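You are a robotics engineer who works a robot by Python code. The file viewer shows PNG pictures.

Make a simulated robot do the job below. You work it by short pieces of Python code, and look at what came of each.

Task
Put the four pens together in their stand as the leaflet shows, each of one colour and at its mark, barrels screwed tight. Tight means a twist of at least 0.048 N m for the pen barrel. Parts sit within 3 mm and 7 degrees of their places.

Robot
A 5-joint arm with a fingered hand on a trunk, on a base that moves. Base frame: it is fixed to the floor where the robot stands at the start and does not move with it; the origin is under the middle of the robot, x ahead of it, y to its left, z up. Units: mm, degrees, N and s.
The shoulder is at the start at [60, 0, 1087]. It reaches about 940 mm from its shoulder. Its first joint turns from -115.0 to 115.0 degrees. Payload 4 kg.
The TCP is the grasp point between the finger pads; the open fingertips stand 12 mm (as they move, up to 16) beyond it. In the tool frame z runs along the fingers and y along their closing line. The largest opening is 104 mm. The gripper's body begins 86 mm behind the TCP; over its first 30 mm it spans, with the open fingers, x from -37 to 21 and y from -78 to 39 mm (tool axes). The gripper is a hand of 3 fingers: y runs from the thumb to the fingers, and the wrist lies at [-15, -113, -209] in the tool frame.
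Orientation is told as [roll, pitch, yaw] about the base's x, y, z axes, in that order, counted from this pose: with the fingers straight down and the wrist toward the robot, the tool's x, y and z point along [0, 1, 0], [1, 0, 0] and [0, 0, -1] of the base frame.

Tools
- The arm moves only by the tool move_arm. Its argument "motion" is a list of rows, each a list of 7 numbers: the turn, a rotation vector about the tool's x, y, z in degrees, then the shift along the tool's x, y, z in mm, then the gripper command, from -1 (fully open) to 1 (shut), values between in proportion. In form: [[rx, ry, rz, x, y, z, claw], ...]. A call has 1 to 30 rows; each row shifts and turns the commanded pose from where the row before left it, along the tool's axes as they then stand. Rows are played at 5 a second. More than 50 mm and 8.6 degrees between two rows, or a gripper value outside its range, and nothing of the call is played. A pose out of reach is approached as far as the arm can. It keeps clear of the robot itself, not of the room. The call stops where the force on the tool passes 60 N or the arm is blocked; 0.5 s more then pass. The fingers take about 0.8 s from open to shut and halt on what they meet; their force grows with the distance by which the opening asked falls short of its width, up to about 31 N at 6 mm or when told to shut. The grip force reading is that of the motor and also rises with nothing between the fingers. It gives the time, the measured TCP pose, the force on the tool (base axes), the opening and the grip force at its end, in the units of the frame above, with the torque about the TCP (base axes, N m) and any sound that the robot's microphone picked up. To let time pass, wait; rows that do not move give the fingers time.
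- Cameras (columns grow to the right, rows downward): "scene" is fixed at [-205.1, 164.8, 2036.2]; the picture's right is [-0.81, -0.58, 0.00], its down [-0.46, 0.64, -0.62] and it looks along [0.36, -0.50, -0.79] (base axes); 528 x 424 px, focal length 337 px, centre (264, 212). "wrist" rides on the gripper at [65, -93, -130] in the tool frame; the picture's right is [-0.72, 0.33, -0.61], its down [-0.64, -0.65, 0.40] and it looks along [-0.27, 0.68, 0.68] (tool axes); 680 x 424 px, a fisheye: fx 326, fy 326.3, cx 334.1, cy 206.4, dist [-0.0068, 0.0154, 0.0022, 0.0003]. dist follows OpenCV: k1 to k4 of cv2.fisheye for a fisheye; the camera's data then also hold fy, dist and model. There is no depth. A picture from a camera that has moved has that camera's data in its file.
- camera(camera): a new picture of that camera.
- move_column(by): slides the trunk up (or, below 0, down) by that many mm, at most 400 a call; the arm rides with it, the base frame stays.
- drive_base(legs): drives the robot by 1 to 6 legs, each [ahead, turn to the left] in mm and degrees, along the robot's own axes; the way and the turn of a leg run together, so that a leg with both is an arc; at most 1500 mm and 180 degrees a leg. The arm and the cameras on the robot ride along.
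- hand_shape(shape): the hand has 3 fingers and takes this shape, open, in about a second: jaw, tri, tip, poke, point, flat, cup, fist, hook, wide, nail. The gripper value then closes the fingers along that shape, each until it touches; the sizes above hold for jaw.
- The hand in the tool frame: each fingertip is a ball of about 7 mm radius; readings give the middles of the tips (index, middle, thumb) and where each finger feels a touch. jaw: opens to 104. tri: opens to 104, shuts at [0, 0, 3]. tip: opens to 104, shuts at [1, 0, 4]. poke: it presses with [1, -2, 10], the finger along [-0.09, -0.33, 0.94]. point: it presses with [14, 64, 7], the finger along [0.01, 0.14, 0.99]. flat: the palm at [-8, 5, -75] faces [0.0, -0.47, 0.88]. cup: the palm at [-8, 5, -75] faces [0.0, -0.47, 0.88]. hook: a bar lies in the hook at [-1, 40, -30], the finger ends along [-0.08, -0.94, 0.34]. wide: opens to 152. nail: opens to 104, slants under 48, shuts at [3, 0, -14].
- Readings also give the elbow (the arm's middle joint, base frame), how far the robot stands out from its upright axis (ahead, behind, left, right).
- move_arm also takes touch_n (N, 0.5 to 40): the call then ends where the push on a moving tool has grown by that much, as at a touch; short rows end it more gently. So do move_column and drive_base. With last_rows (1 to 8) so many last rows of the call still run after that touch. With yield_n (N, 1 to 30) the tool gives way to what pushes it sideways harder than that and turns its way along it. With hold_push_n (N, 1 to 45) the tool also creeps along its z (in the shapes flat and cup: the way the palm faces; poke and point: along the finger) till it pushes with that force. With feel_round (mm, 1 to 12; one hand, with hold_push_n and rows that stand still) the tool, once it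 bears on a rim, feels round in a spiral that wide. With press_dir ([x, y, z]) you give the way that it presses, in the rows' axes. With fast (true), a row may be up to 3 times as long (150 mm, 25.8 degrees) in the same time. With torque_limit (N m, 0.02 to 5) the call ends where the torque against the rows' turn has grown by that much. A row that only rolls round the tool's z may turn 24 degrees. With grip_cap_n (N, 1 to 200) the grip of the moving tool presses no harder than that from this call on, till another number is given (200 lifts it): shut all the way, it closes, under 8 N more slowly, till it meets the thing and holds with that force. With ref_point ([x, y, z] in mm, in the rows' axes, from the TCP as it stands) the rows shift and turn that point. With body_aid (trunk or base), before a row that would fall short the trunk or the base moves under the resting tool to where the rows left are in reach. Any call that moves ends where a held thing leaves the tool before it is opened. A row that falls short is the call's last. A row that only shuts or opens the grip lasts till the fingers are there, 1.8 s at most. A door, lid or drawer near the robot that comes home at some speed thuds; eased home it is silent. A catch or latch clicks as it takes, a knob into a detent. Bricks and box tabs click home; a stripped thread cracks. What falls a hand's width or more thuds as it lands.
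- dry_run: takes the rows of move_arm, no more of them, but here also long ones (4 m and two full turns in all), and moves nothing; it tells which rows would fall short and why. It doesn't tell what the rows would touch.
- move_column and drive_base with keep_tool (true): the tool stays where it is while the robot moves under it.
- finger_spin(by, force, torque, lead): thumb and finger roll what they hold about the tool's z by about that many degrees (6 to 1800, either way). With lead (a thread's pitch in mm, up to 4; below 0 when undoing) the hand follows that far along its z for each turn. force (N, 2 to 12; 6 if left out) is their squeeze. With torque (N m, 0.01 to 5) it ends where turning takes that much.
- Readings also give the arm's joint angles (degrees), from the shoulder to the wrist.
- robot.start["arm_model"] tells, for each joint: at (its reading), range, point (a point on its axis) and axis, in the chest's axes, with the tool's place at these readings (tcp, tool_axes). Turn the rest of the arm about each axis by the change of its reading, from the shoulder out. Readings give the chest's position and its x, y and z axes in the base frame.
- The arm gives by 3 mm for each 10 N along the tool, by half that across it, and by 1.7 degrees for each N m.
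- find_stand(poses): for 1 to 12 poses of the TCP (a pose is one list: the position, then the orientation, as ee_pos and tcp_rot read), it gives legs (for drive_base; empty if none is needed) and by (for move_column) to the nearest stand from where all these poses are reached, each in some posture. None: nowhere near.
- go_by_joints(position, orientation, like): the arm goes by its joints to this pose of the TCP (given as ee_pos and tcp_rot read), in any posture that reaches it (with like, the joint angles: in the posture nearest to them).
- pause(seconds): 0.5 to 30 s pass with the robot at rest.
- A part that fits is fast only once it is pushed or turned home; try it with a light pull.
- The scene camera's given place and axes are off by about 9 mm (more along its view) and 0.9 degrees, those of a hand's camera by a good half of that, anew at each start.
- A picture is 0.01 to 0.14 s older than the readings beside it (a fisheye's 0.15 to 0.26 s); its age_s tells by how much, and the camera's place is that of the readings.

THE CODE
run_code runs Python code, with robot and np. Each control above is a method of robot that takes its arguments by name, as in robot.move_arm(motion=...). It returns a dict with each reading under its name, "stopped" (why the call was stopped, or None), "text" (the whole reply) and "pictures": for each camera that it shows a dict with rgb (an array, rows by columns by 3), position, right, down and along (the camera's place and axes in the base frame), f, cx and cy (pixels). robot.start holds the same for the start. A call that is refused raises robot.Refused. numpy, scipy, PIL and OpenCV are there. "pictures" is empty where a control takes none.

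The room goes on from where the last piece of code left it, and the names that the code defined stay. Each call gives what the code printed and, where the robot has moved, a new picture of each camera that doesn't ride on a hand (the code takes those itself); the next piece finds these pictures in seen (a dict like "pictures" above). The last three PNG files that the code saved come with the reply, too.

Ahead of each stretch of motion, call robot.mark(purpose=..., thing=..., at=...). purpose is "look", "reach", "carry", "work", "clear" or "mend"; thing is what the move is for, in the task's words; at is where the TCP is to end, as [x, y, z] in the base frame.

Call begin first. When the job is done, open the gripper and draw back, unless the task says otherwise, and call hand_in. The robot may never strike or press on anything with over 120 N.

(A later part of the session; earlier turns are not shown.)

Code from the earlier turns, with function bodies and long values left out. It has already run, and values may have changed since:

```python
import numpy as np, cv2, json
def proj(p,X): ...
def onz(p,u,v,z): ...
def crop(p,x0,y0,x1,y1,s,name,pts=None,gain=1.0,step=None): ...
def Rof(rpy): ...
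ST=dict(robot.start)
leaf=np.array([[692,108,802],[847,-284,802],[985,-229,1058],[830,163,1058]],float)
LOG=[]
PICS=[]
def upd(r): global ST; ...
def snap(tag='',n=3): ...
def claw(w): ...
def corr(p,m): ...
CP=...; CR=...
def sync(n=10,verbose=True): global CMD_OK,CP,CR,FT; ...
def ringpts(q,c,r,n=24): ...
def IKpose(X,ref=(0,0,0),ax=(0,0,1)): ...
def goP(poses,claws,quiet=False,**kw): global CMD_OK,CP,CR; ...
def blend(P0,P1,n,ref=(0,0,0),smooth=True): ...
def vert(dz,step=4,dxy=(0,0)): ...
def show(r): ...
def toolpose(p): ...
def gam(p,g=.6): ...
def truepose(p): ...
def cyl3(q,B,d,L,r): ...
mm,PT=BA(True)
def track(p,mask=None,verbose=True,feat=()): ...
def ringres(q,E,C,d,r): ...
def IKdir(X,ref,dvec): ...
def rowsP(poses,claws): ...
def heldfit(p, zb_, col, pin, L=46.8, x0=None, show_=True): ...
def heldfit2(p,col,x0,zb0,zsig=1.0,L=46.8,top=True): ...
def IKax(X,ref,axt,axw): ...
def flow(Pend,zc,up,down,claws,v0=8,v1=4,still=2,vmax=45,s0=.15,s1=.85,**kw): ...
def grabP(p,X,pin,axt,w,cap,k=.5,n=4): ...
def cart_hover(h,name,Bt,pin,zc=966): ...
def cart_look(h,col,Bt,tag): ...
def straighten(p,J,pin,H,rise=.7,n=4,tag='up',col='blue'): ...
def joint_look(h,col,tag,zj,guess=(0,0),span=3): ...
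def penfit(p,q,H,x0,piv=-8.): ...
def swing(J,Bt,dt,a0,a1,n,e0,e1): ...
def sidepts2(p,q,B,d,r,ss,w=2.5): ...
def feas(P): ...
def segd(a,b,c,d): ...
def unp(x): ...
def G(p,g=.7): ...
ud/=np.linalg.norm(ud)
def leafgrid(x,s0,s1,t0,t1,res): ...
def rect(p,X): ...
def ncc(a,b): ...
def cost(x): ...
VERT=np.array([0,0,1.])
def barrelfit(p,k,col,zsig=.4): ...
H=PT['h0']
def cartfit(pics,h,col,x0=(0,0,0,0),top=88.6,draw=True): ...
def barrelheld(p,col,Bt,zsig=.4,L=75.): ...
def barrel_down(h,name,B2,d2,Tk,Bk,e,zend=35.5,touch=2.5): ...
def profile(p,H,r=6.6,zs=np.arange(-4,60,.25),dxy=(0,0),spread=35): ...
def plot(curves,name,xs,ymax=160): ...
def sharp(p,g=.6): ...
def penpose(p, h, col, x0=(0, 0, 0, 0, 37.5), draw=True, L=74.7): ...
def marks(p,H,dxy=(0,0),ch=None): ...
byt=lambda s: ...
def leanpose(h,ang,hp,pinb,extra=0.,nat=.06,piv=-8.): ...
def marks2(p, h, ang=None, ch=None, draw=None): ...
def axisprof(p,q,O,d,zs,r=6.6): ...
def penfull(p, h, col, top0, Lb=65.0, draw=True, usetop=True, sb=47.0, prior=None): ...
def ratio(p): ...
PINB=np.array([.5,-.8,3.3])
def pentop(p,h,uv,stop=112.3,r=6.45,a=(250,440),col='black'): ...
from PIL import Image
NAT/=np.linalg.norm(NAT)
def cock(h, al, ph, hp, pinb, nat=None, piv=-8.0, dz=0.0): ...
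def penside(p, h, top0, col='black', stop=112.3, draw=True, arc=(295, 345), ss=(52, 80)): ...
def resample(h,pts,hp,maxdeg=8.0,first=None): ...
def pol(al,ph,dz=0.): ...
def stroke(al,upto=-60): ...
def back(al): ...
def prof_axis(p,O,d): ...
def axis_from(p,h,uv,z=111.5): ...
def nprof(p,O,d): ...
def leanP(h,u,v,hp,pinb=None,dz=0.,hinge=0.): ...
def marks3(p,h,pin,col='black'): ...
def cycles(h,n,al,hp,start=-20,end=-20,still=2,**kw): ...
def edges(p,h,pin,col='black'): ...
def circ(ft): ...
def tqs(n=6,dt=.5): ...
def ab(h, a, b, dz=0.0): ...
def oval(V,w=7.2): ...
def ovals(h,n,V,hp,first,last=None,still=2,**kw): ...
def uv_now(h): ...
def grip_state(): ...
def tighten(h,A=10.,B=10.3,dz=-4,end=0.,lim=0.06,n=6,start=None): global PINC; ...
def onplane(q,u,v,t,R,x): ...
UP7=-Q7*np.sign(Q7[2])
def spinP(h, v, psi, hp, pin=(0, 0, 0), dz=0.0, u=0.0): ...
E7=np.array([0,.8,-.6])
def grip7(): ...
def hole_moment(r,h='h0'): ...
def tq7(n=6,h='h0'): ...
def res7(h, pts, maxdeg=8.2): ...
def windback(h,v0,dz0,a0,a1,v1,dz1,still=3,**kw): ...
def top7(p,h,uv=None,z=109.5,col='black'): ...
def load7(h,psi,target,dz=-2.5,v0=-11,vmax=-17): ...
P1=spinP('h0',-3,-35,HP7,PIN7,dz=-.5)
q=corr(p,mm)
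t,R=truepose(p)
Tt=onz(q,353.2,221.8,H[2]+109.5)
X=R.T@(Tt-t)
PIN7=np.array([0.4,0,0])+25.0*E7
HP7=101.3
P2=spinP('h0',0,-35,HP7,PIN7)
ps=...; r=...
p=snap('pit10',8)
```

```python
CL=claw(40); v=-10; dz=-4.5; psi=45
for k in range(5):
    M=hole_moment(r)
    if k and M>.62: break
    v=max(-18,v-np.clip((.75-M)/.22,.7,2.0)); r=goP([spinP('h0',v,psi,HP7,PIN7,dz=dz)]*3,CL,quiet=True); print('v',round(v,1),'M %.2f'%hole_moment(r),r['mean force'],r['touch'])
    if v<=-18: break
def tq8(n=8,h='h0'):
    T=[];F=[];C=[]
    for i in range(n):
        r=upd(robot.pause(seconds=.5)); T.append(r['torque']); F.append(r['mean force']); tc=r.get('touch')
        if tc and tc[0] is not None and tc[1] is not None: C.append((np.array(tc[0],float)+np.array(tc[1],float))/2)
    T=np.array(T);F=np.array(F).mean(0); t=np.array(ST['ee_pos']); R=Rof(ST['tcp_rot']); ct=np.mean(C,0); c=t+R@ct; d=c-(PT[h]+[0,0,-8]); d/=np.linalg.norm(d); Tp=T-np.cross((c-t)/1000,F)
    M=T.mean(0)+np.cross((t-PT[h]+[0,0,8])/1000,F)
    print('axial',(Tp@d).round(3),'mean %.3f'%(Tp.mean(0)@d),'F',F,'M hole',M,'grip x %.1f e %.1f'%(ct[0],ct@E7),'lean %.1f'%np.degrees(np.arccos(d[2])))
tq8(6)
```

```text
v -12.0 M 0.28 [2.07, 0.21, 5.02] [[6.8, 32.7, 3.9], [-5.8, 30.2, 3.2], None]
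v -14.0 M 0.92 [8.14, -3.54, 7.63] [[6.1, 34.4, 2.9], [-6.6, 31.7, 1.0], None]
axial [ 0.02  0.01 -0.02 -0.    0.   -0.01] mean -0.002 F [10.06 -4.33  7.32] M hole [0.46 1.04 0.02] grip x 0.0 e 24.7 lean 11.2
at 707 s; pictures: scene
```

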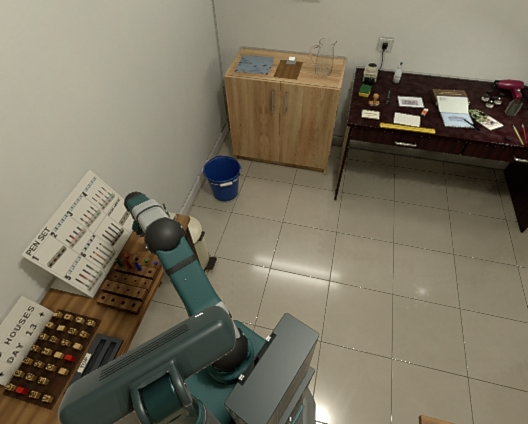

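```python
def tq8(n=8,h='h0'):
    T=[];F=[];C=[]
    for i in range(n):
        r=upd(robot.pause(seconds=.5)); T.append(r['torque']); F.append(r['mean force']); tc=r.get('touch')
        if tc and tc[0] is not None and tc[1] is not None: C.append((np.array(tc[0],float)+np.array(tc[1],float))/2)
    T=np.array(T);F=np.array(F).mean(0); t=np.array(ST['ee_pos']); R=Rof(ST['tcp_rot']); ct=np.mean(C,0); c=t+R@ct; d=c-(PT[h]+[0,0,-8]); d/=np.linalg.norm(d); Tp=T-np.cross((c-t)/1000,F)
    M=T.mean(0)+np.cross((t-PT[h]+[0,0,8])/1000,F)
    print('axial',(Tp@d).round(3),'mean %.3f'%(Tp.mean(0)@d),'F',F,'M hole',M,'grip x %.1f e %.1f'%(ct[0],ct@E7),'lean %.1f'%np.degrees(np.arccos(d[2]))); return Tp.mean(0)@d,np.hypot(*M[:2])
for k in range(2):
    r=goP(res7('h0',[(v,psi,dz),(v,psi-23,dz)]),CL); psi-=23; print(r.get('heard'),r['fingertips'][:2])
    ta,M=tq8(6)
    if ta>.06 or r.get('heard') or r['stopped']: break
```

```text
t 708.5 pos [611.3, -197.4, 920.8] rot [-6.2, 22.6, -0.7] F [10.1, -2.8, 7.4] T [-0.39, -0.37, -0.16] w 39.8 ff 0.0 stop None
None [[7.8, 24.7, 3.9], [-8.1, 29.8, 4.1]]
axial [ 0.01  0.01 -0.    0.02  0.04  0.03] mean 0.018 F [10.25 -2.27  6.81] M hole [ 0.    0.97 -0.04] grip x 0.5 e 26.8 lean 10.7
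t 712.6 pos [612.2, -186.4, 920.1] rot [0.3, 22.0, -20.7] F [8.7, -1.2, 8.0] T [-0.15, -0.27, 0.08] w 39.4 ff 0.0 stop None
None [[8.9, 27.3, 3.5], [-8.0, 27.1, 3.8]]
axial [0.03 0.06 0.13 0.01 0.01 0.02] mean 0.041 F [ 8.21 -1.84  7.08] M hole [0.33 0.8  0.02] grip x 0.8 e 27.0 lean 10.0
at 716 s; pictures: scene
```

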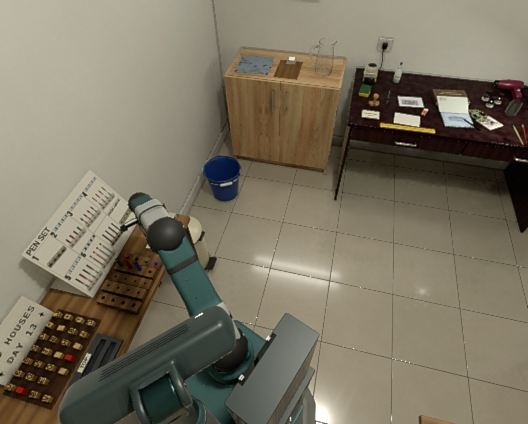

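```python
for k in range(2):
    r=goP(res7('h0',[(v,psi,dz),(v,psi-20,dz)]),CL); psi-=20; print(psi,r.get('heard'),r['fingertips'][:2])
    ta,M=tq8(10)
    if ta>.06 or r.get('heard') or r['stopped']: break
```

```text
t 716.9 pos [617.7, -175.9, 919.9] rot [5.5, 23.0, -37.8] F [10.1, -1.3, 5.1] T [-0.12, -0.24, 0.2] w 39.9 ff 0.2 stop None
-21 None [[8.7, 28.4, 4.3], [-9.1, 27.7, 3.2]]
axial [ 0.04  0.02  0.03  0.01 -0.01  0.02  0.01 -0.04 -0.02  0.01] mean 0.006 F [10.29 -0.68  4.65] M hole [ 0.07  0.96 -0.04] grip x 0.6 e 27.3 lean 10.0
t 723.1 pos [625.1, -172.0, 919.7] rot [10.2, 25.5, -55.3] F [10.2, 1.1, 4.6] T [-0.26, 0.02, 0.2] w 38.3 ff 0.0 stop None
-41 None [[8.2, 23.5, 4.0], [-8.3, 27.9, 5.1]]
axial [-0.01  0.03  0.01  0.03  0.02  0.05  0.04  0.03  0.02  0.02] mean 0.023 F [10.02  1.89  5.81] M hole [-0.23  1.11 -0.05] grip x 0.7 e 28.4 lean 10.1
at 728 s; pictures: scene
```

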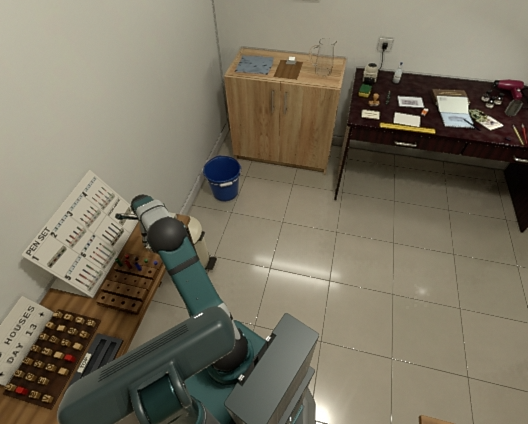

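```python
PIN7=np.array([0.6,0,0])+26.5*E7
robot.mark(purpose='clear',thing='black pen barrel',at=[float(v) for v in spinP('h0',0,-10,HP7,PIN7)[0]])
ps=res7('h0',[(v,psi,dz),(-6,psi,-2),(-1,psi+4,-.5),(0,-10,-.5)]); r=goP(ps+[ps[-1]]*2,CL); show(r)
r=upd(robot.hand_shape(shape='tip')); CMD_OK=False; show(r)
r=upd(robot.pause(seconds=.5)); show(r)
p=snap('free',8); crop(gam(p,.6),245,155,425,305,6,'v.png')
```

```text
t 730.4 pos [633.7, -187.8, 930.3] rot [0.0, 37.0, -29.6] F [1.9, 3.3, 0.1] T [0.27, -0.15, 0.08] w 40.1 ff 0.0 stop None
    mean force: [1.06, 2.72, 0.04] | fingertips: [[8.9, 30.0, 4.6], [-9.3, 25.8, 4.2], [0.5, -27.9, 3.0]] | touch: [[6.3, 35.9, 3.1], [-6.3, 33.2, -0.3], -]
    fingertips: [[3.7, 57.7, 2.4], [-8.9, -3.3, -45.4], [0.3, -59.4, 1.5]]
    mean force: [-0.03, -0.03, 0.18] | fingertips: [[0.2, 56.1, 3.3], [-9.4, -4.2, -47.6], [0.3, -59.4, 1.5]]
at 732 s; pictures: scene, v.png
```

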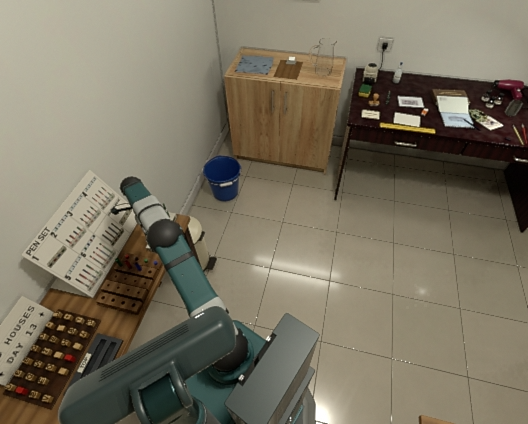

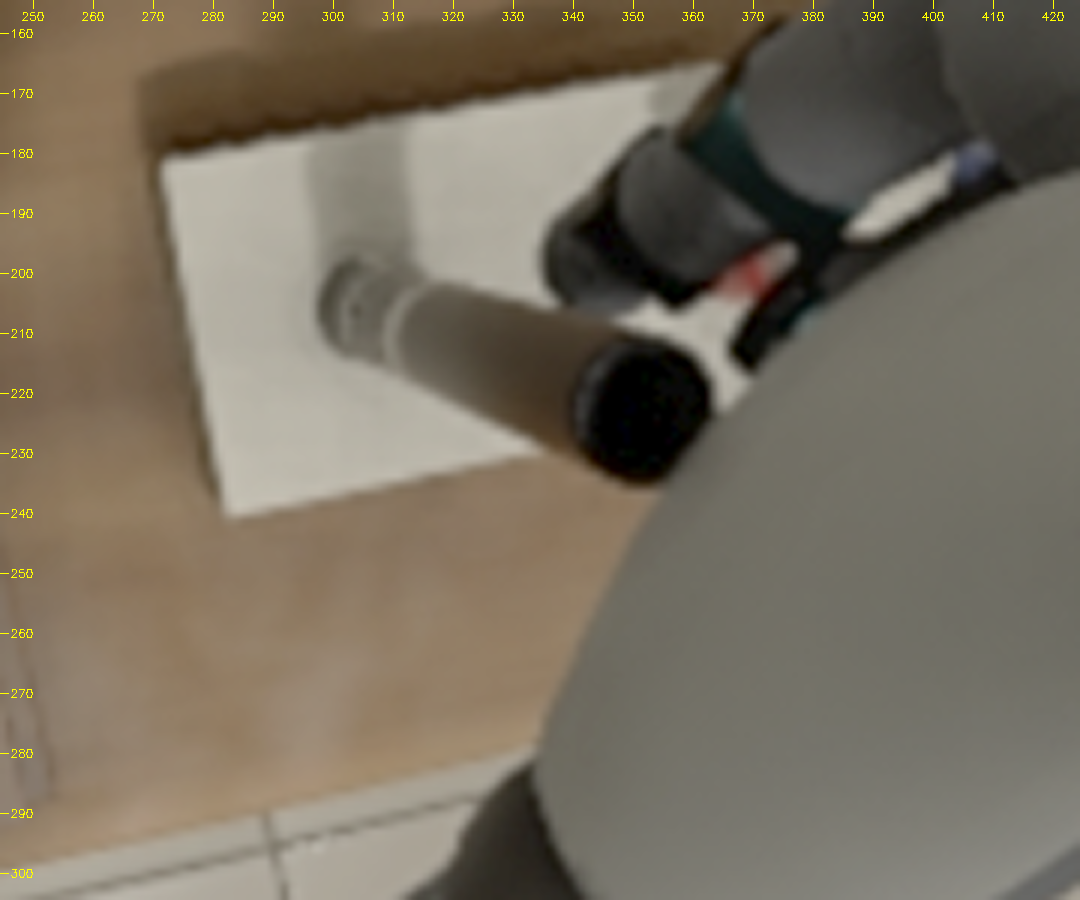

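```python
sync(); P0=(CP.copy(),CR.copy()); eh=CR@E7
Pt=IKax(H+[0,0.5,124.5],np.array([.5,-.4,3.5]),NAT,np.array([0,0,1.]))
robot.mark(purpose='clear',thing='black pen barrel',at=[float(v) for v in Pt[0]])
ps=[(P0[0]+eh*a+[0,0,z],P0[1]) for a,z in ((4,4),(7,18),(8,38))]
bl=blend(ps[-1],Pt,6,smooth=False); bl=[(a+[0,0,14*np.sin(np.pi*(i+1)/6)],b) for i,(a,b) in enumerate(bl)]
r=goP(ps+bl+[Pt]*3,[-1]*7+[claw(30)]*5); show(r)
p=snap('over4',8); track(p); q=corr(p,mm); O_,d_=pentop(p,'h0',proj(q,H+[0,0,109.5]),stop=109.6,a=(230,440)); nprof(p,O_,d_)
ims=[]
for tg in ('over2','over3','over4'):
    pp=byt(tg); q=corr(pp,mm); u,v_=proj(q,H); ims.append(np.array(Image.fromarray(gam(pp,.55)).transform((480,448),Image.EXTENT,(u-12,v_-32,u+36,v_+12.8),Image.BICUBIC)))
Image.fromarray(np.hstack(ims)).save('w.png')
```

```text
cmd [ 633.47 -188.1   930.25] [  0.01  37.   -30.07] tips [ -0.03  55.8    2.86  -9.21  -4.02 -46.95  -0.2  -59.07   2.09] rms 0.26
t 737.5 pos [656.8, -199.3, 956.7] rot [-0.1, -3.5, -19.8] F [0.3, 0.0, -0.4] T [0.02, 0.0, 0.01] w 32.7 ff 2.5 stop None
    mean force: [0.25, -0.01, 0.16] | fingertips: [[0.9, 18.0, 2.8], [-8.4, -4.3, -48.6], [-0.1, -22.7, 2.4]]
track dp [ 0.31  0.01 -1.42 -0.    0.    0.01] {'back': 33, 'front': 45, 'left': 23}
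top [  0.36  -0.84 109.6 ] lean 0.4 at 84 in tool [-1.34 -1.8  42.78] [-0.01  0.06 -1.  ]
over4 14.498592435265891 44.084658704698086 29.586066269432195
at 737 s; pictures: scene, v.png, w.png
```

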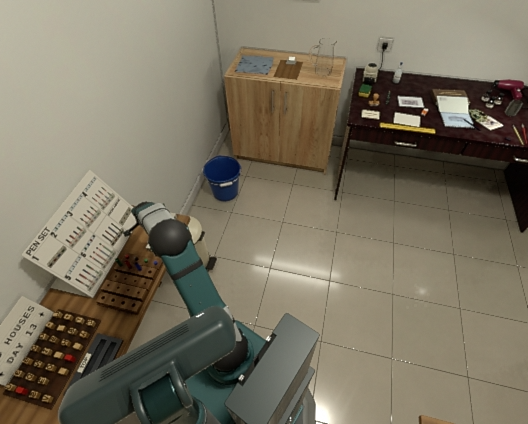

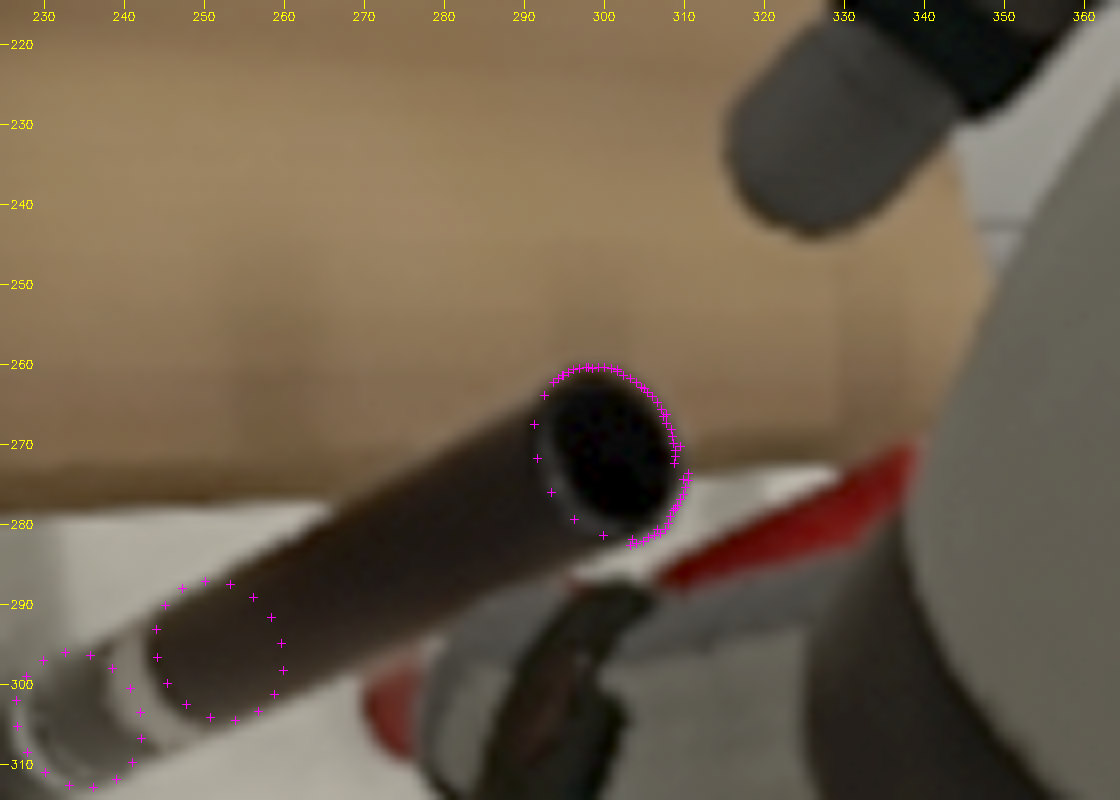

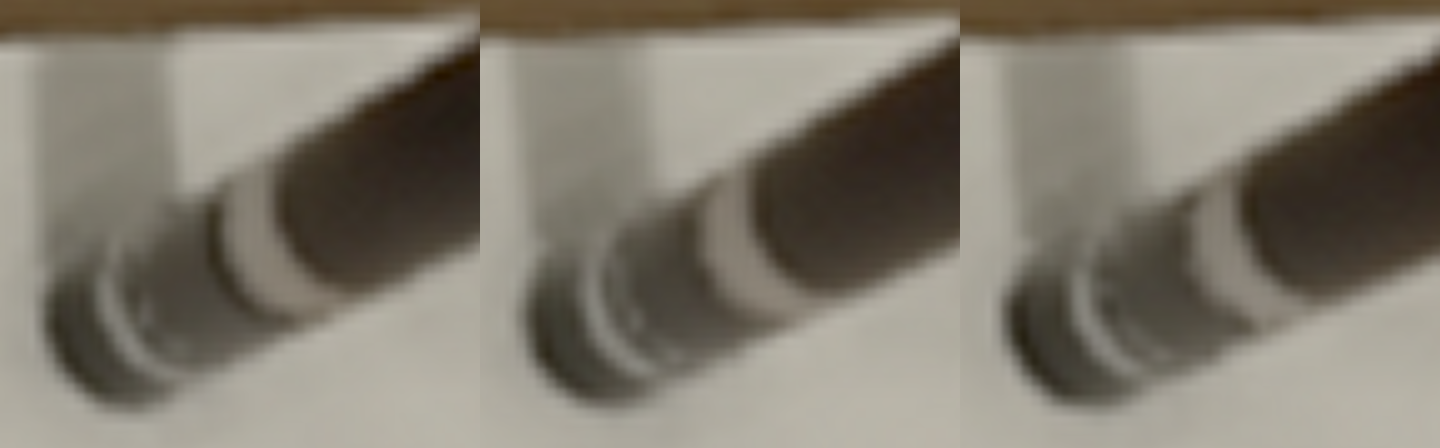

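```python
print([(l['time'],[x for x in l['text'].split('\n') if 'heard' in x]) for l in LOG if 'heard' in l['text']])
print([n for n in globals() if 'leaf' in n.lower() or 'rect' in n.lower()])
ims=[np.array(Image.fromarray(gam(byt(tg),.8)).resize((680,424))) for tg in ('pit4','pit5','pit6','pit10')]
Image.fromarray(np.vstack([np.hstack(ims[:2]),np.hstack(ims[2:])])).save('w.png')
```

```text
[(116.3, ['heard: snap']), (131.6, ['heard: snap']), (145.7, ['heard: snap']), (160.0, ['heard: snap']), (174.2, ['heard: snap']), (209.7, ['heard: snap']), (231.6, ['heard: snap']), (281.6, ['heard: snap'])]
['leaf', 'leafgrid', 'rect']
at 737 s; pictures: w.png
```

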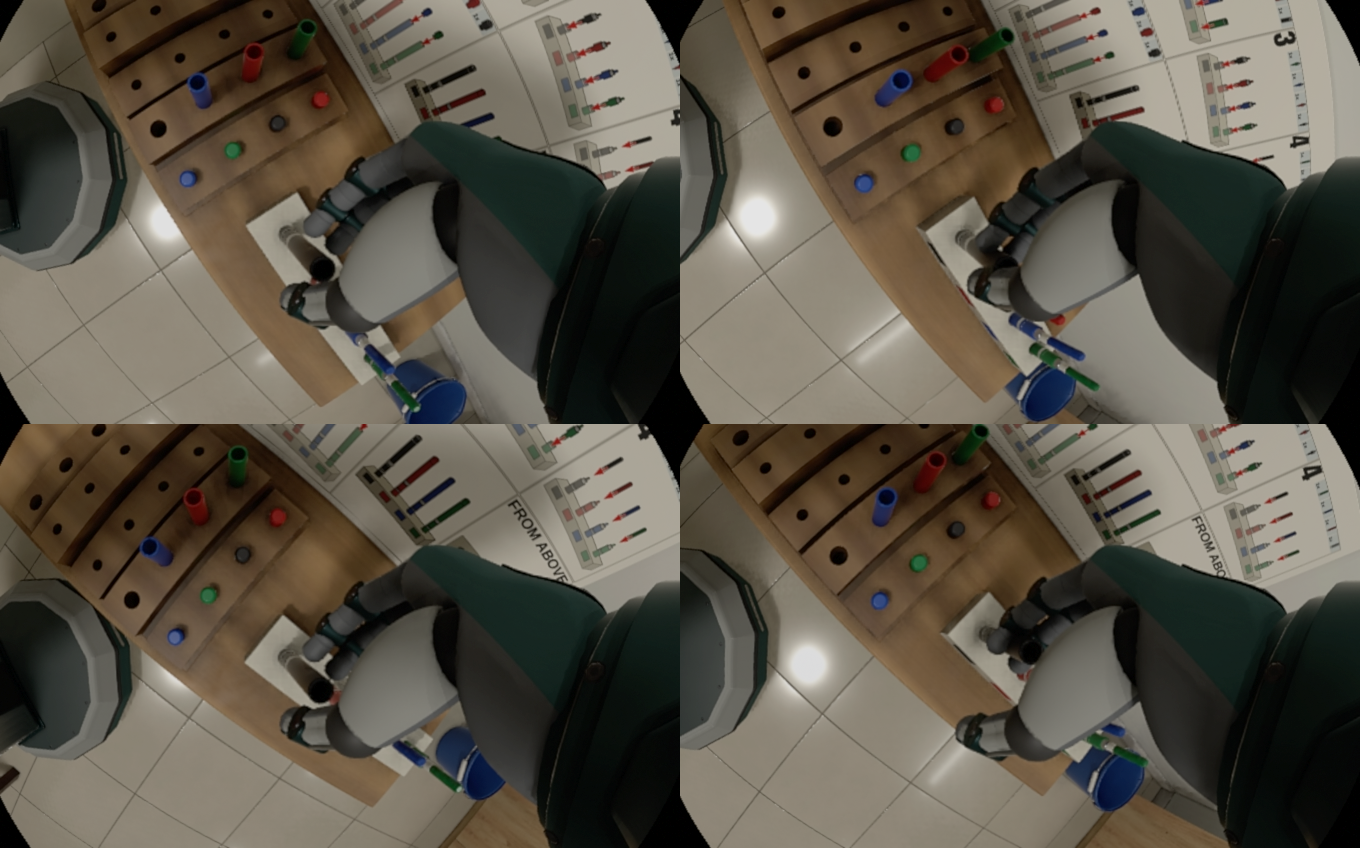

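```python
print(leaf,PT['leafbl'],ud)
x0=np.array([30.,0.,0.])
G_=leafgrid(x0,0,460,0,200,1.0)
ims=[rect(byt(tg),G_) for tg in ('pit6','pit10','slip','k9')]
Image.fromarray(np.clip(np.vstack([np.hstack(ims[:2]),np.hstack(ims[2:])])*1.3,0,255).astype(np.uint8)).resize((1380,600)).save('w.png')
```

```text
[[ 692.  108.  802.]
 [ 847. -284.  802.]
 [ 985. -229. 1058.]
 [ 830.  163. 1058.]] [685.22 104.06 803.36] [ 0.36 -0.93  0.  ]
at 737 s; pictures: w.png
```

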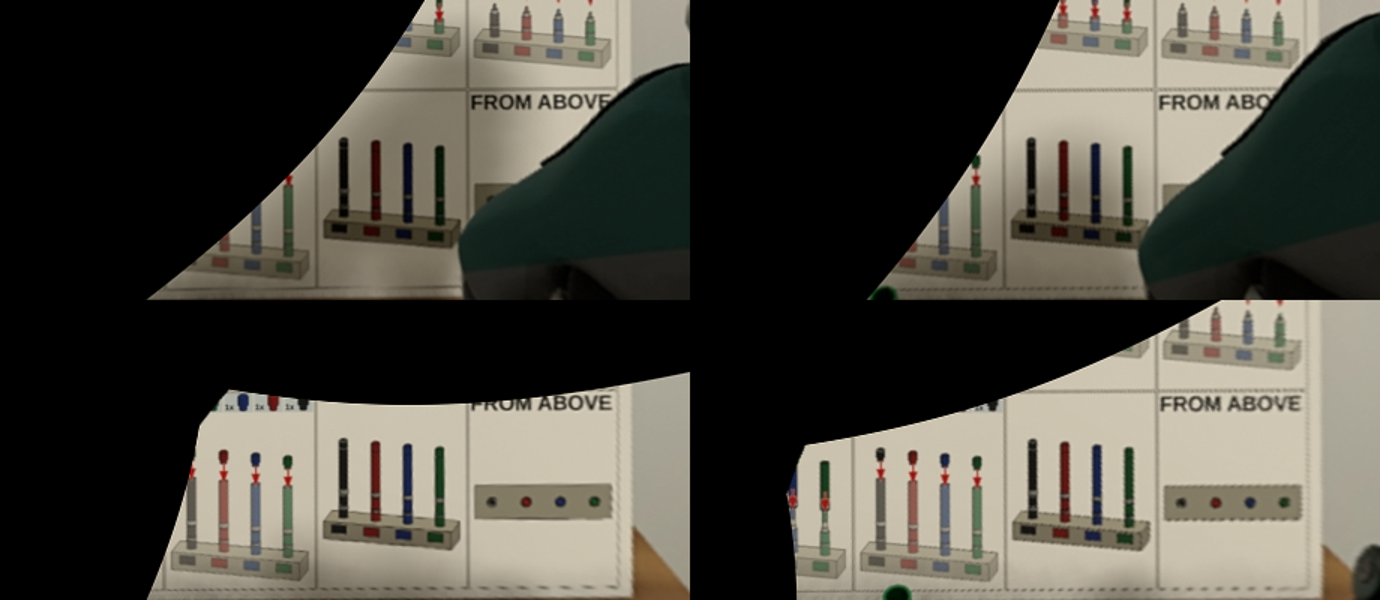

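```python
G_=leafgrid(x0,108,312,15,110,.125)
def valid(p,X):
    uv=proj(corr(p,mm),X[::20,::20].reshape(-1,3)); return ((uv[:,0]>3)&(uv[:,0]<676)&(uv[:,1]>3)&(uv[:,1]<420)).all()
ref=rect(byt('k9'),G_); nrm=lambda a:(lambda g:(g/cv2.GaussianBlur(g,(0,0),40)).astype(np.float32))(a.mean(2)+1)
rg=cv2.resize(nrm(ref),None,fx=.5,fy=.5,interpolation=cv2.INTER_AREA); acc=[]
for pp in PICS[100:]:
    if not valid(pp,G_): continue
    a=rect(pp,G_); g=cv2.resize(nrm(a),None,fx=.5,fy=.5,interpolation=cv2.INTER_AREA); W=np.eye(3,dtype=np.float32)
    try: cc,W=cv2.findTransformECC(rg,g,W,cv2.MOTION_HOMOGRAPHY,(3,40,1e-5),None,3)
    except Exception: continue
    if cc>.93:
        S=np.diag([2,2,1.]); acc.append(cv2.warpPerspective(a,S@W@np.linalg.inv(S),a.shape[1::-1],flags=cv2.INTER_CUBIC|cv2.WARP_INVERSE_MAP))
print(len(acc)); LF=np.mean(acc,0); L2=LF+1.5*(LF-cv2.GaussianBlur(LF,(0,0),5))
Image.fromarray(np.clip(L2*1.35,0,255).astype(np.uint8)).save('w.png')
```

```text
27
at 737 s; pictures: w.png
```

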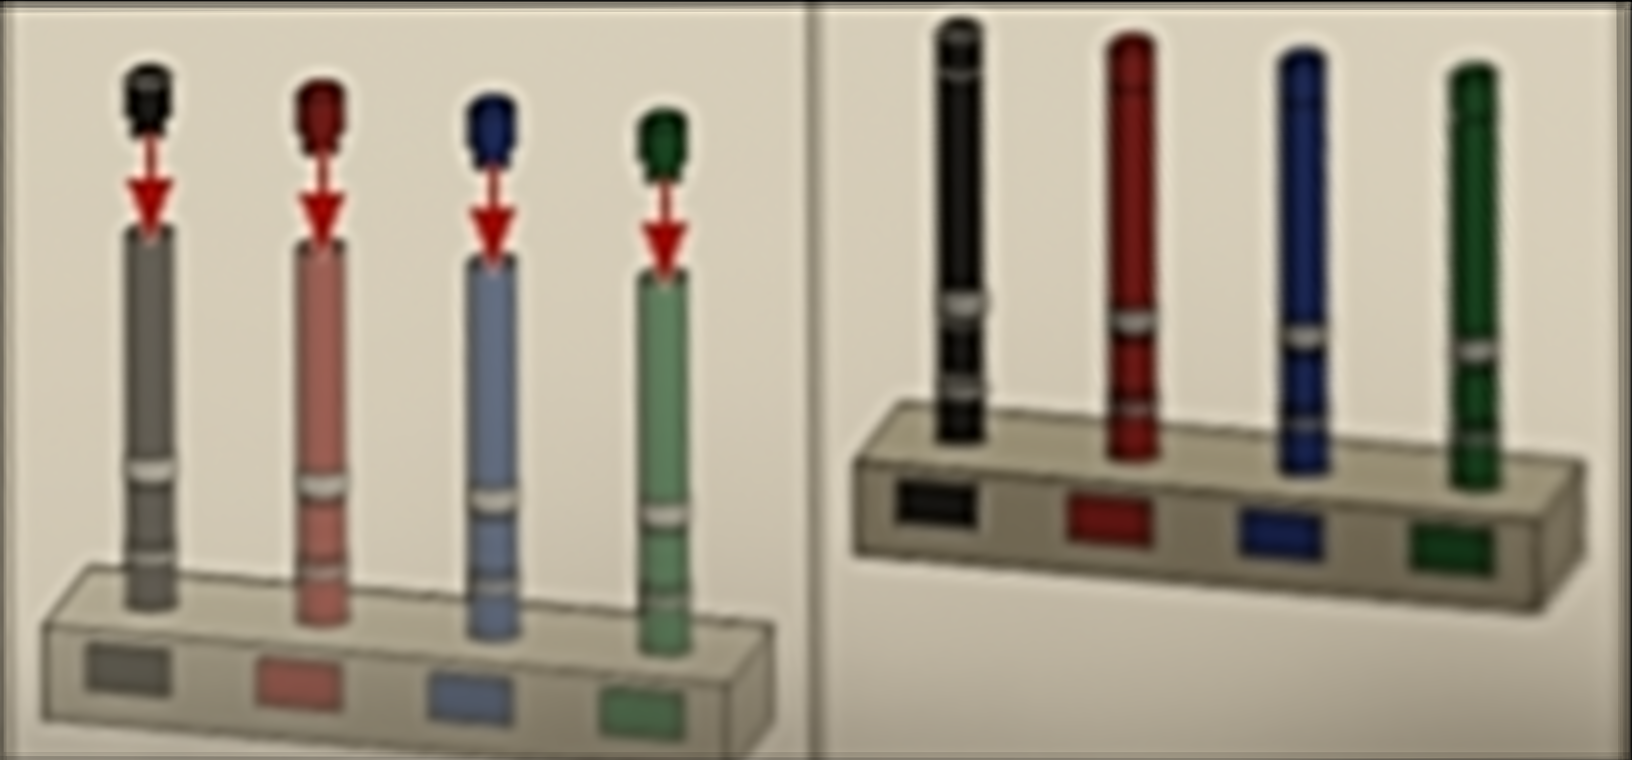

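```python
print(PT['Dred'],VERT)
Pg=IKpose([*PT['Dred'][:2],861.3],PINB,VERT)
robot.mark(purpose='reach',thing='red pen barrel',at=[float(v) for v in Pg[0]])
r=flow((Pg[0]+[0,0,30],Pg[1]),966,8,25,claw(30),still=3)
p=snap('overDred',6); T=barrelfit(p,'Dred','red')
```

```text
[648.97 -65.2  879.29] [0. 0. 1.]
t 740.4 pos [649.4, -66.0, 893.9] rot [0.0, -0.2, -7.7] F [0.1, 0.0, -1.0] T [0.02, 0.01, -0.03] w 29.3 ff 0.1 stop None
    mean force: [-0.14, -0.1, -0.28] | fingertips: [[-0.1, 21.1, 4.1], [-9.3, -3.4, -46.7], [0.1, -23.4, 3.0]]
Dred seen-map [ 0.54 -0.5   0.01] r 6.73 rack 829.8 rms 0.7
at 740 s; pictures: scene, v.png
```

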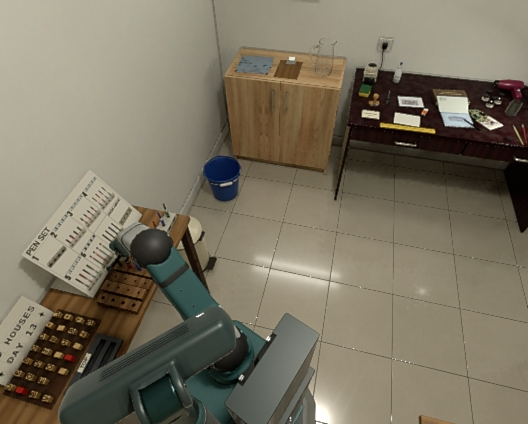

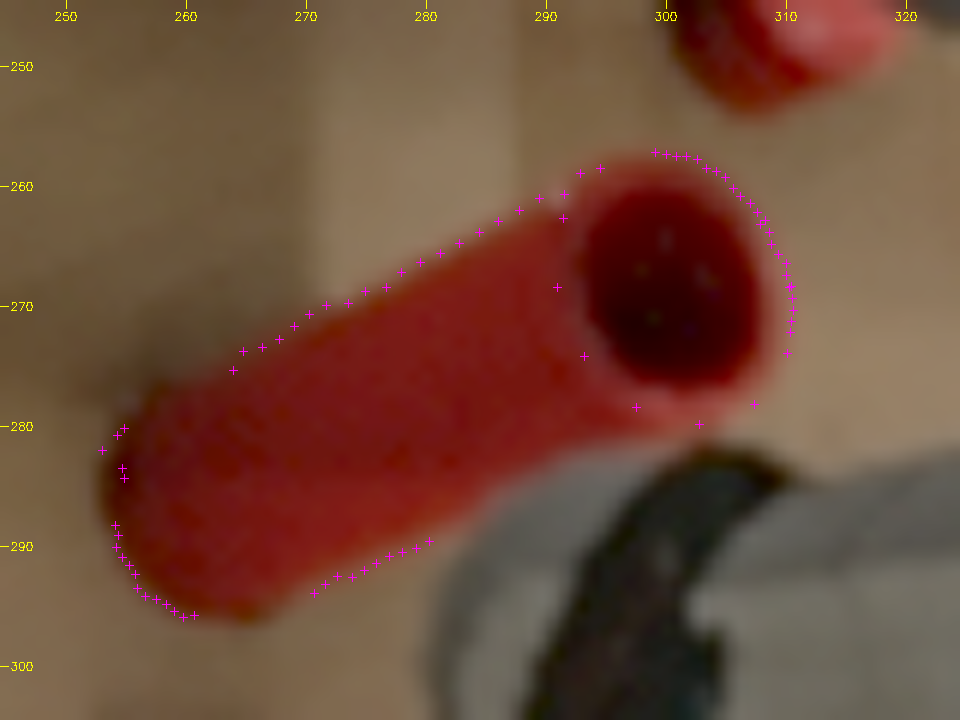

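```python
pg=grabP(p,np.r_[T[:2],861.3],PINB,VERT,25,10,n=5)
zbar=toolpose(pg)[0][2]-804.6; print('zbar',zbar)
Pc=(CP.copy(),CR.copy()); eyr=CR[:,1]
robot.mark(purpose='carry',thing='red pen barrel',at=[float(PT['h1'][0]),float(PT['h1'][1]),985.])
for s in (4.5,2,1.5,1.5):
    r=goP([(CP-eyr*s,CR)]*3,1,quiet=True); Ft=CR.T@np.array(r['mean force']); print(r['ee_pos'],Ft,r['touch'])
    if Ft[1]>1.8: break
for k in range(2):
    r=goP([(CP+[0,0,2.5],CR)]*4,1,quiet=True); print(r['ee_pos'],CR.T@np.array(r['mean force']),r['torque'])
```

```text
cmd-read [ 0.15 -0.04  0.36]
t 743.2 pos [650.7, -66.4, 863.1] rot [0.0, -0.1, -7.9] F [-0.9, 0.0, -0.2] T [-0.01, -0.03, 0.01] w 10.3 ff 9.8 stop None
    mean force: [-0.07, 0.15, -0.08] | fingertips: [[0.2, 9.6, 3.4], [-8.8, -4.0, -51.4], [1.1, -13.5, 2.0]] | touch: [[1.0, 4.9, 3.4], -, [1.1, -6.7, 2.0]]
read [650.39 -66.02 863.21] cmd [650.31 -66.33 864.6 ]
zbar 58.61016894952229
[646.9, -66.0, 863.4] [0.6  2.6  0.03] [[1.1, 5.8, 3.4], None, [1.0, -6.2, 1.3]]
[646.7, -64.4, 866.0] [0.4  2.38 1.54] [0.02, -0.05, -0.02]
[646.4, -65.9, 868.2] [0.48 2.48 1.82] [-0.02, -0.06, -0.01]
at 746 s; pictures: scene
```

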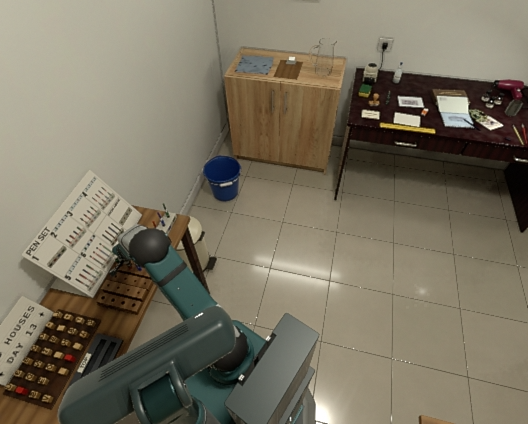

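```python
r=goP([(CP-eyr*2.2+[0,0,1.5],CR),(CP-eyr*2.2+[0,0,4],CR),(CP-eyr*2.2+[0,0,5],CR)],1)
T_=[];F_=[]
for i in range(4):
    r=upd(robot.pause(seconds=.5)); T_.append(r['torque']); F_.append(r['mean force'])
F_=np.mean(F_,0); T_=np.mean(T_,0); print(F_,T_,r['ee_pos'],r['touch'])
Fy=F_@eyr; Mx=T_@np.cross([0,0,1.],eyr); zt=r['ee_pos'][2]; zb=zt-zbar; Nb=(Fy*(zt-830)+Mx*1000)/(830-zb); print('Fy',Fy,'Mx',Mx,'L',830-zb,'Nb',Nb,'Nt',Nb+Fy,'mu',-F_[2]/(2*Nb+Fy))
```

```text
t 746.7 pos [643.3, -65.6, 873.2] rot [-0.1, -0.2, -7.8] F [4.7, -0.1, -3.4] T [-0.01, -0.03, -0.01] w 9.5 ff 10.2 stop None
[ 3.21  0.36 -2.33] [-0.01 -0.07 -0.01] [644.5, -65.0, 873.6] [[0.5, 6.8, 4.4], None, [1.0, -6.2, 1.5]]
Fy 3.129278973928933 Mx -0.07497483737696423 L 15.010168949522267 Nb 4.094672491230917 Nt 7.22395146515985 mu 0.20541366238139303
at 749 s; pictures: scene
```

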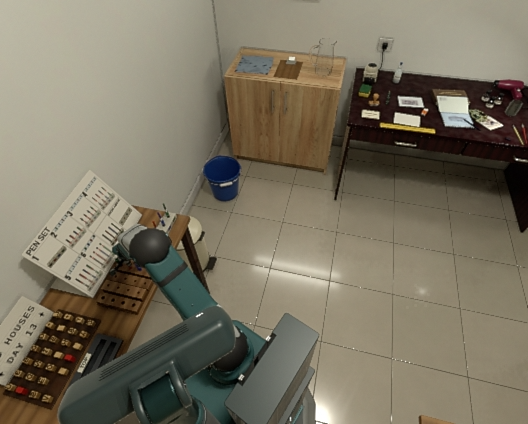

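```python
H=PT['h1']
ps=[(Pc[0]+eyr*a+[0,0,z],CR) for a,z in ((-2,10),(1.5,10.5),(1.5,13),(0,20),(0,30))]
r=goP(ps,1,quiet=True)
Bt=np.array([.7,-2.5,zbar]); Pe=IKpose(H+[0,0,96],Bt,VERT); print(Pe[0])
r=flow(Pe,1012,45,8,1,v0=14,still=3)
p=snap('Dred_over',8); track(p); B2,d2,pts=barrelheld(p,'red',Bt)
crop(gam(p,.6),205,215,365,335,7,'v.png',pts=pts)
```

```text
[ 677.1  -248.38  983.46]
t 753.2 pos [677.2, -248.2, 982.7] rot [-0.1, 0.2, -23.0] F [-0.1, -0.1, -0.4] T [0.0, -0.02, 0.0] w 9.8 ff 9.7 stop None
    mean force: [-0.05, -0.29, -0.29] | fingertips: [[0.5, 9.4, 4.7], [-8.1, -2.2, -58.6], [1.4, -13.2, 1.7]] | touch: [[1.0, 4.6, 4.1], -, [0.6, -7.9, 1.1]]
track dp [ 0.53 -0.14 -0.81  0.   -0.   -0.02] {'back': 59, 'front': 69, 'left': 23}
touch [ 0.8  -1.65  2.6 ] pin [ 1.08 -1.55] end [ 0.48 -2.36 58.6 ] axis [ 0.01  0.01 -1.  ] rms 0.55
at 753 s; pictures: scene, v.png
```

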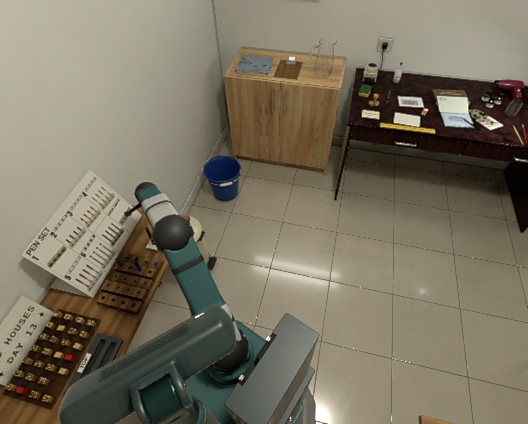

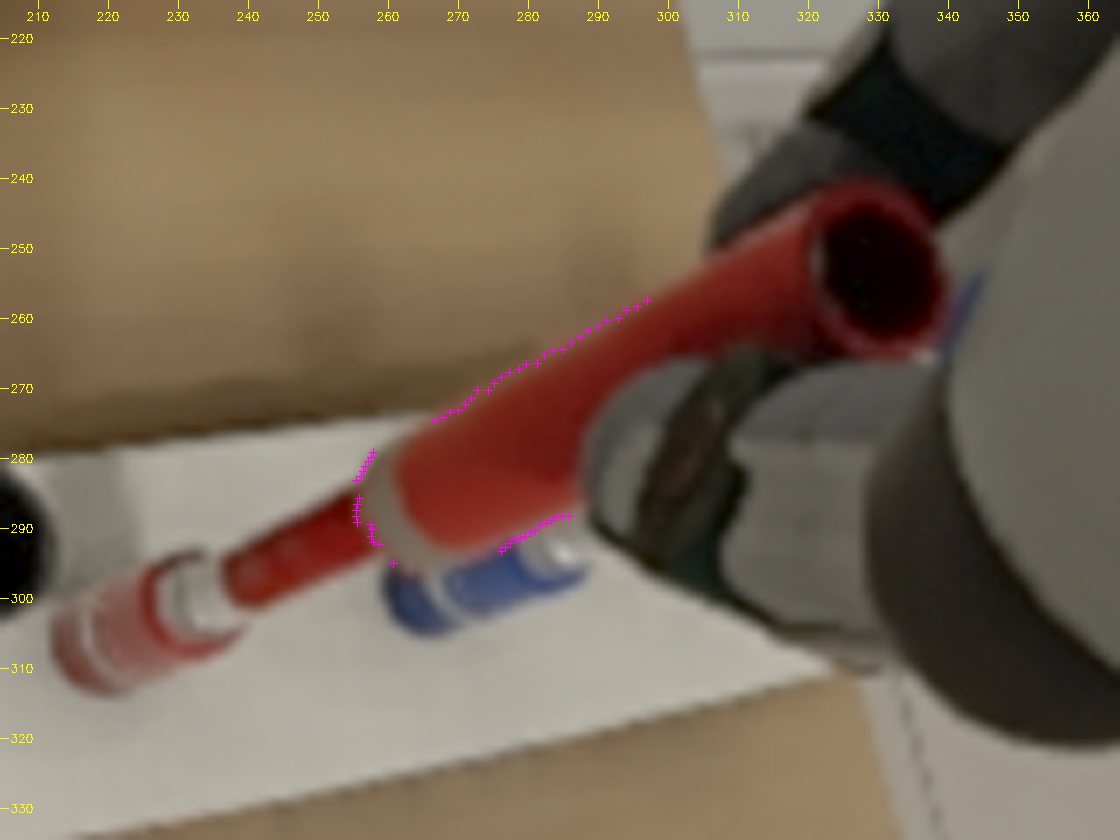

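```python
Bk,dk,Tk=cartfit([(p,33,False)],'h1','red',x0=(.5,-.3,.2,1.7))
q=corr(p,mm); t,R=truepose(p); print('barrel end',t+R@B2-H,'cmd-true',CP-t)
pts=np.vstack([cyl3(q,Bk+9.8*dk,dk,36.8,3.85),ringpts(q,t+R@B2,6.55,16),ringpts(q,H+[Bk[0]-H[0],Bk[1]-H[1],34.85],6.5,16)])
crop(gam(p,.6),205,260,285,325,13,'v.png',pts=pts)
for tg in ('over3','over4'):
    pp=byt(tg); qq=corr(pp,mm); crop(gam(pp,.6),265,255,355,320,8,tg+'.png',pts=cyl3(qq,Bk+9.8*dk,dk,36.8,3.85))
```

```text
h1 cartridge foot [-0.35  0.13 42.  ] top [-0.01  0.49 88.6 ] rms 0.36 [26]
barrel end [-0.68  0.25 94.42] cmd-true [ 0.6  -0.51  1.59]
at 753 s; pictures: v.png, over3.png, over4.png
```

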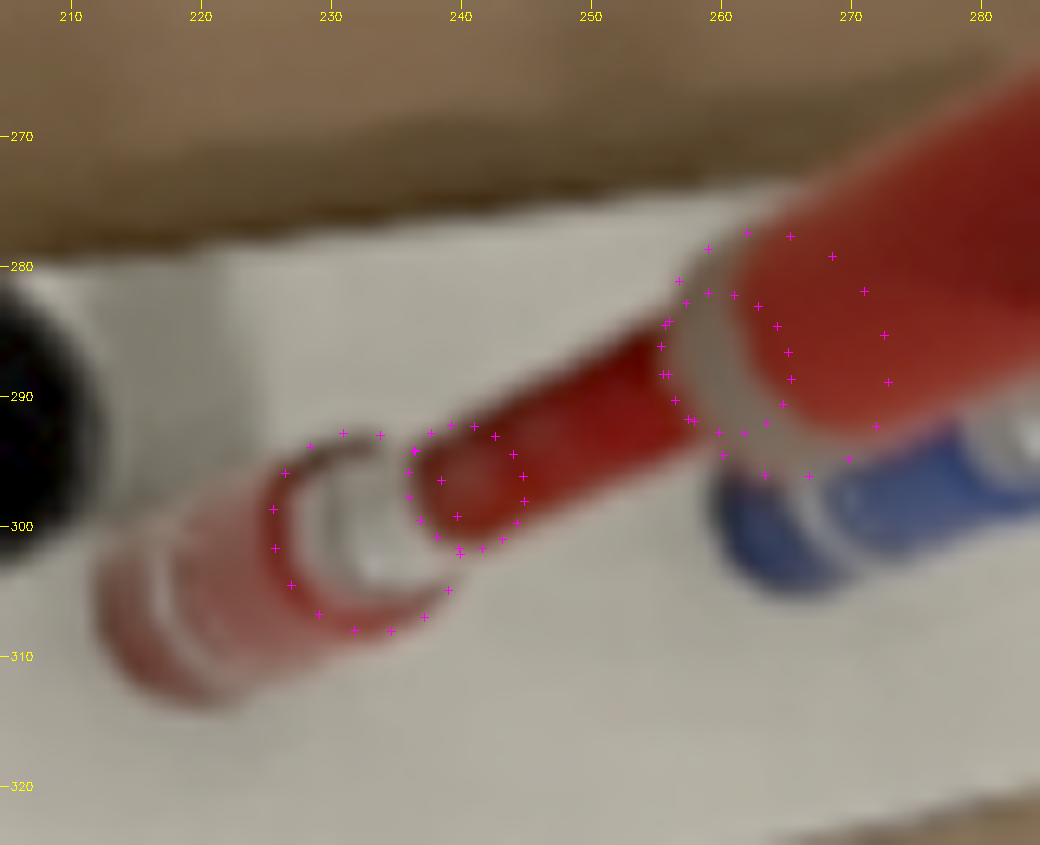

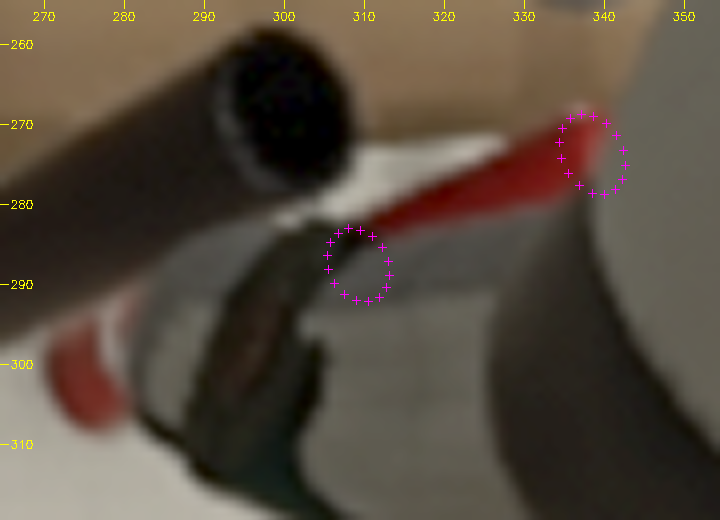

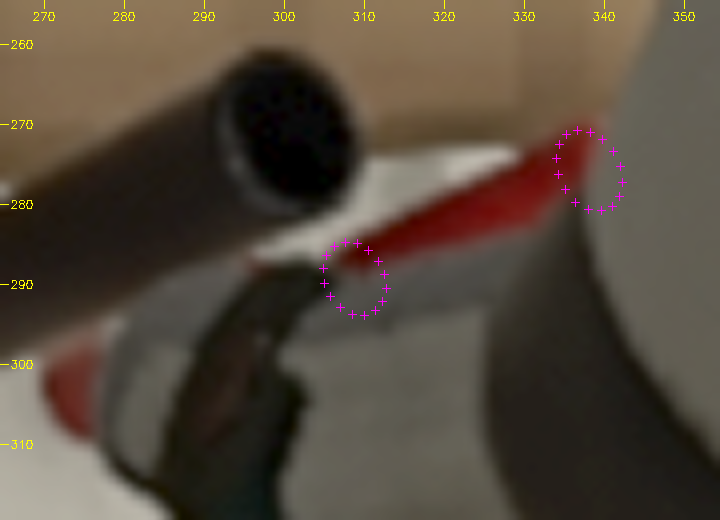

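```python
Tk=H+[.1,.9,88.6]; e=CP-t
barrel_down('h1','red pen barrel',B2,d2,Tk,Bk,e)
r=goP([(CP,CR)]*0+[ (lambda: (sync(verbose=False),(CP,CR))[1])() ]*2,1,quiet=True); show(r)
p=snap('Dred_down',8); t,R=truepose(p); print('foot',t+R@B2-H); edges(p,'h1',np.array([1,-1.5,3.3]),'red')
crop(gam(p,.6),225,215,365,315,8,'v.png')
```

```text
t 757.6 pos [675.6, -249.1, 926.6] rot [0.6, -0.9, -24.1] F [0.0, -0.2, 2.1] T [0.02, 0.02, -0.01] w 9.9 ff 9.9 stop stopped in row 19: the force on the tool changed by as much as was asked; the commanded pose now lies on the row's line, as far along as the tool got
    fingertips: [[0.5, 9.4, 4.7], [-8.1, -2.2, -58.6], [-0.5, -13.2, 2.1]] | touch: [[0.4, 4.6, 3.6], -, [0.8, -6.5, 1.9]] | stopped in row 19: the force on the tool changed by as much as was asked; the commanded pose now lies on the row's line, as far along as the tool got
    mean force: [-0.09, 0.41, 1.05] | fingertips: [[0.5, 9.4, 4.7], [-8.1, -2.2, -58.6], [1.0, -12.8, 1.8]] | touch: [[1.0, 5.2, 3.4], -, [1.6, -7.4, 1.7]]
foot [-0.04 -0.22 39.55]
Dred_down cap 15.16 bandlow 38.73 bandtop 47.66  top-cap 32.50 width 8.93
at 758 s; pictures: scene, v.png
```

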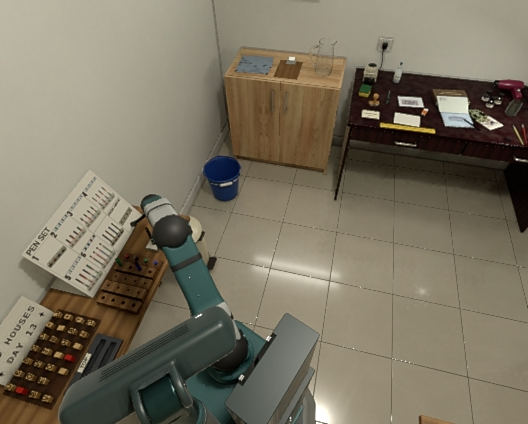

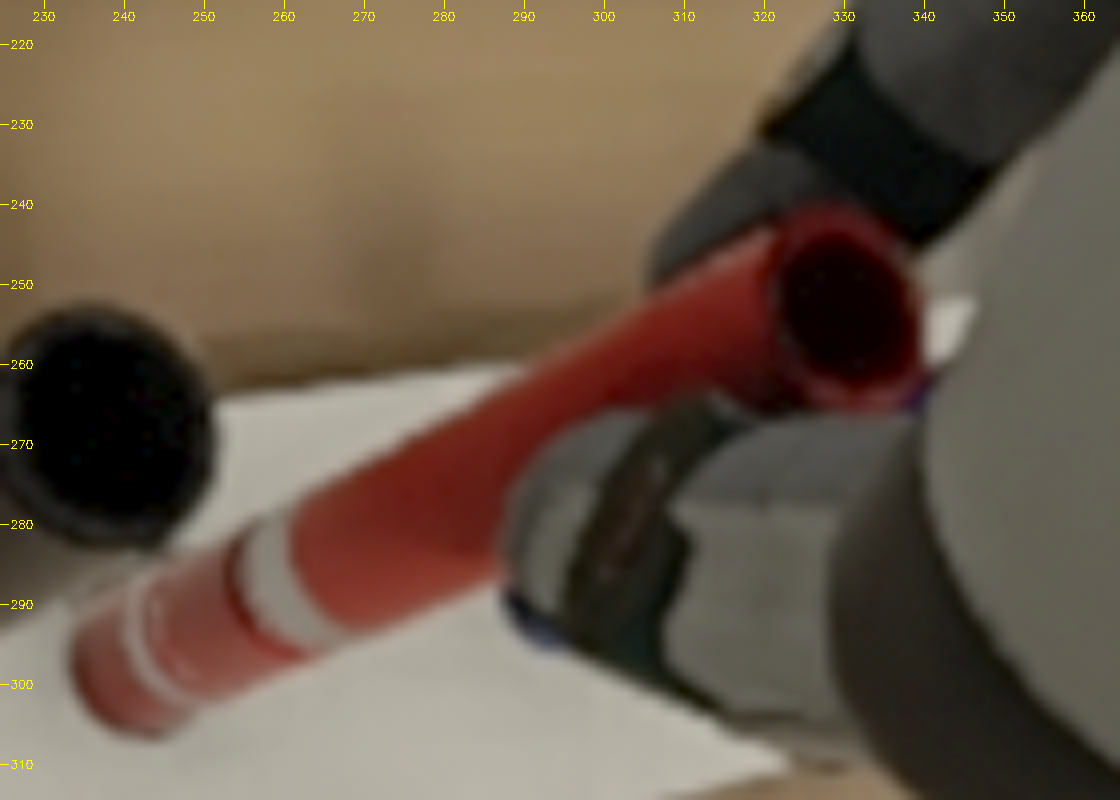

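```python
robot.mark(purpose='work',thing='red pen barrel (light pull)',at=[float(CP[0]),float(CP[1]),float(CP[2]+5)])
Pd=(CP.copy(),CR.copy()); ps=vert(5,2.5); r=goP(ps+[ps[-1]]*2,1); show(r)
p=snap('Dred_pull',8); edges(p,'h1',np.array([1,-1.5,3.3]),'red'); crop(gam(p,.6),225,215,365,315,8,'v.png')
```

```text
t 759.0 pos [676.7, -248.4, 932.0] rot [0.6, -0.9, -24.1] F [-0.5, 0.9, -0.1] T [0.01, 0.03, 0.03] w 9.7 ff 10.1 stop None
    mean force: [0.04, 0.06, -0.22] | fingertips: [[0.5, 9.4, 4.7], [-8.1, -2.2, -58.6], [1.0, -12.8, 2.4]] | touch: [[0.3, 5.4, 4.4], -, [1.4, -7.0, 3.2]]
Dred_pull cap 20.07 bandlow 44.46 bandtop 52.19  top-cap 32.13 width 7.73
at 759 s; pictures: scene, v.png
```

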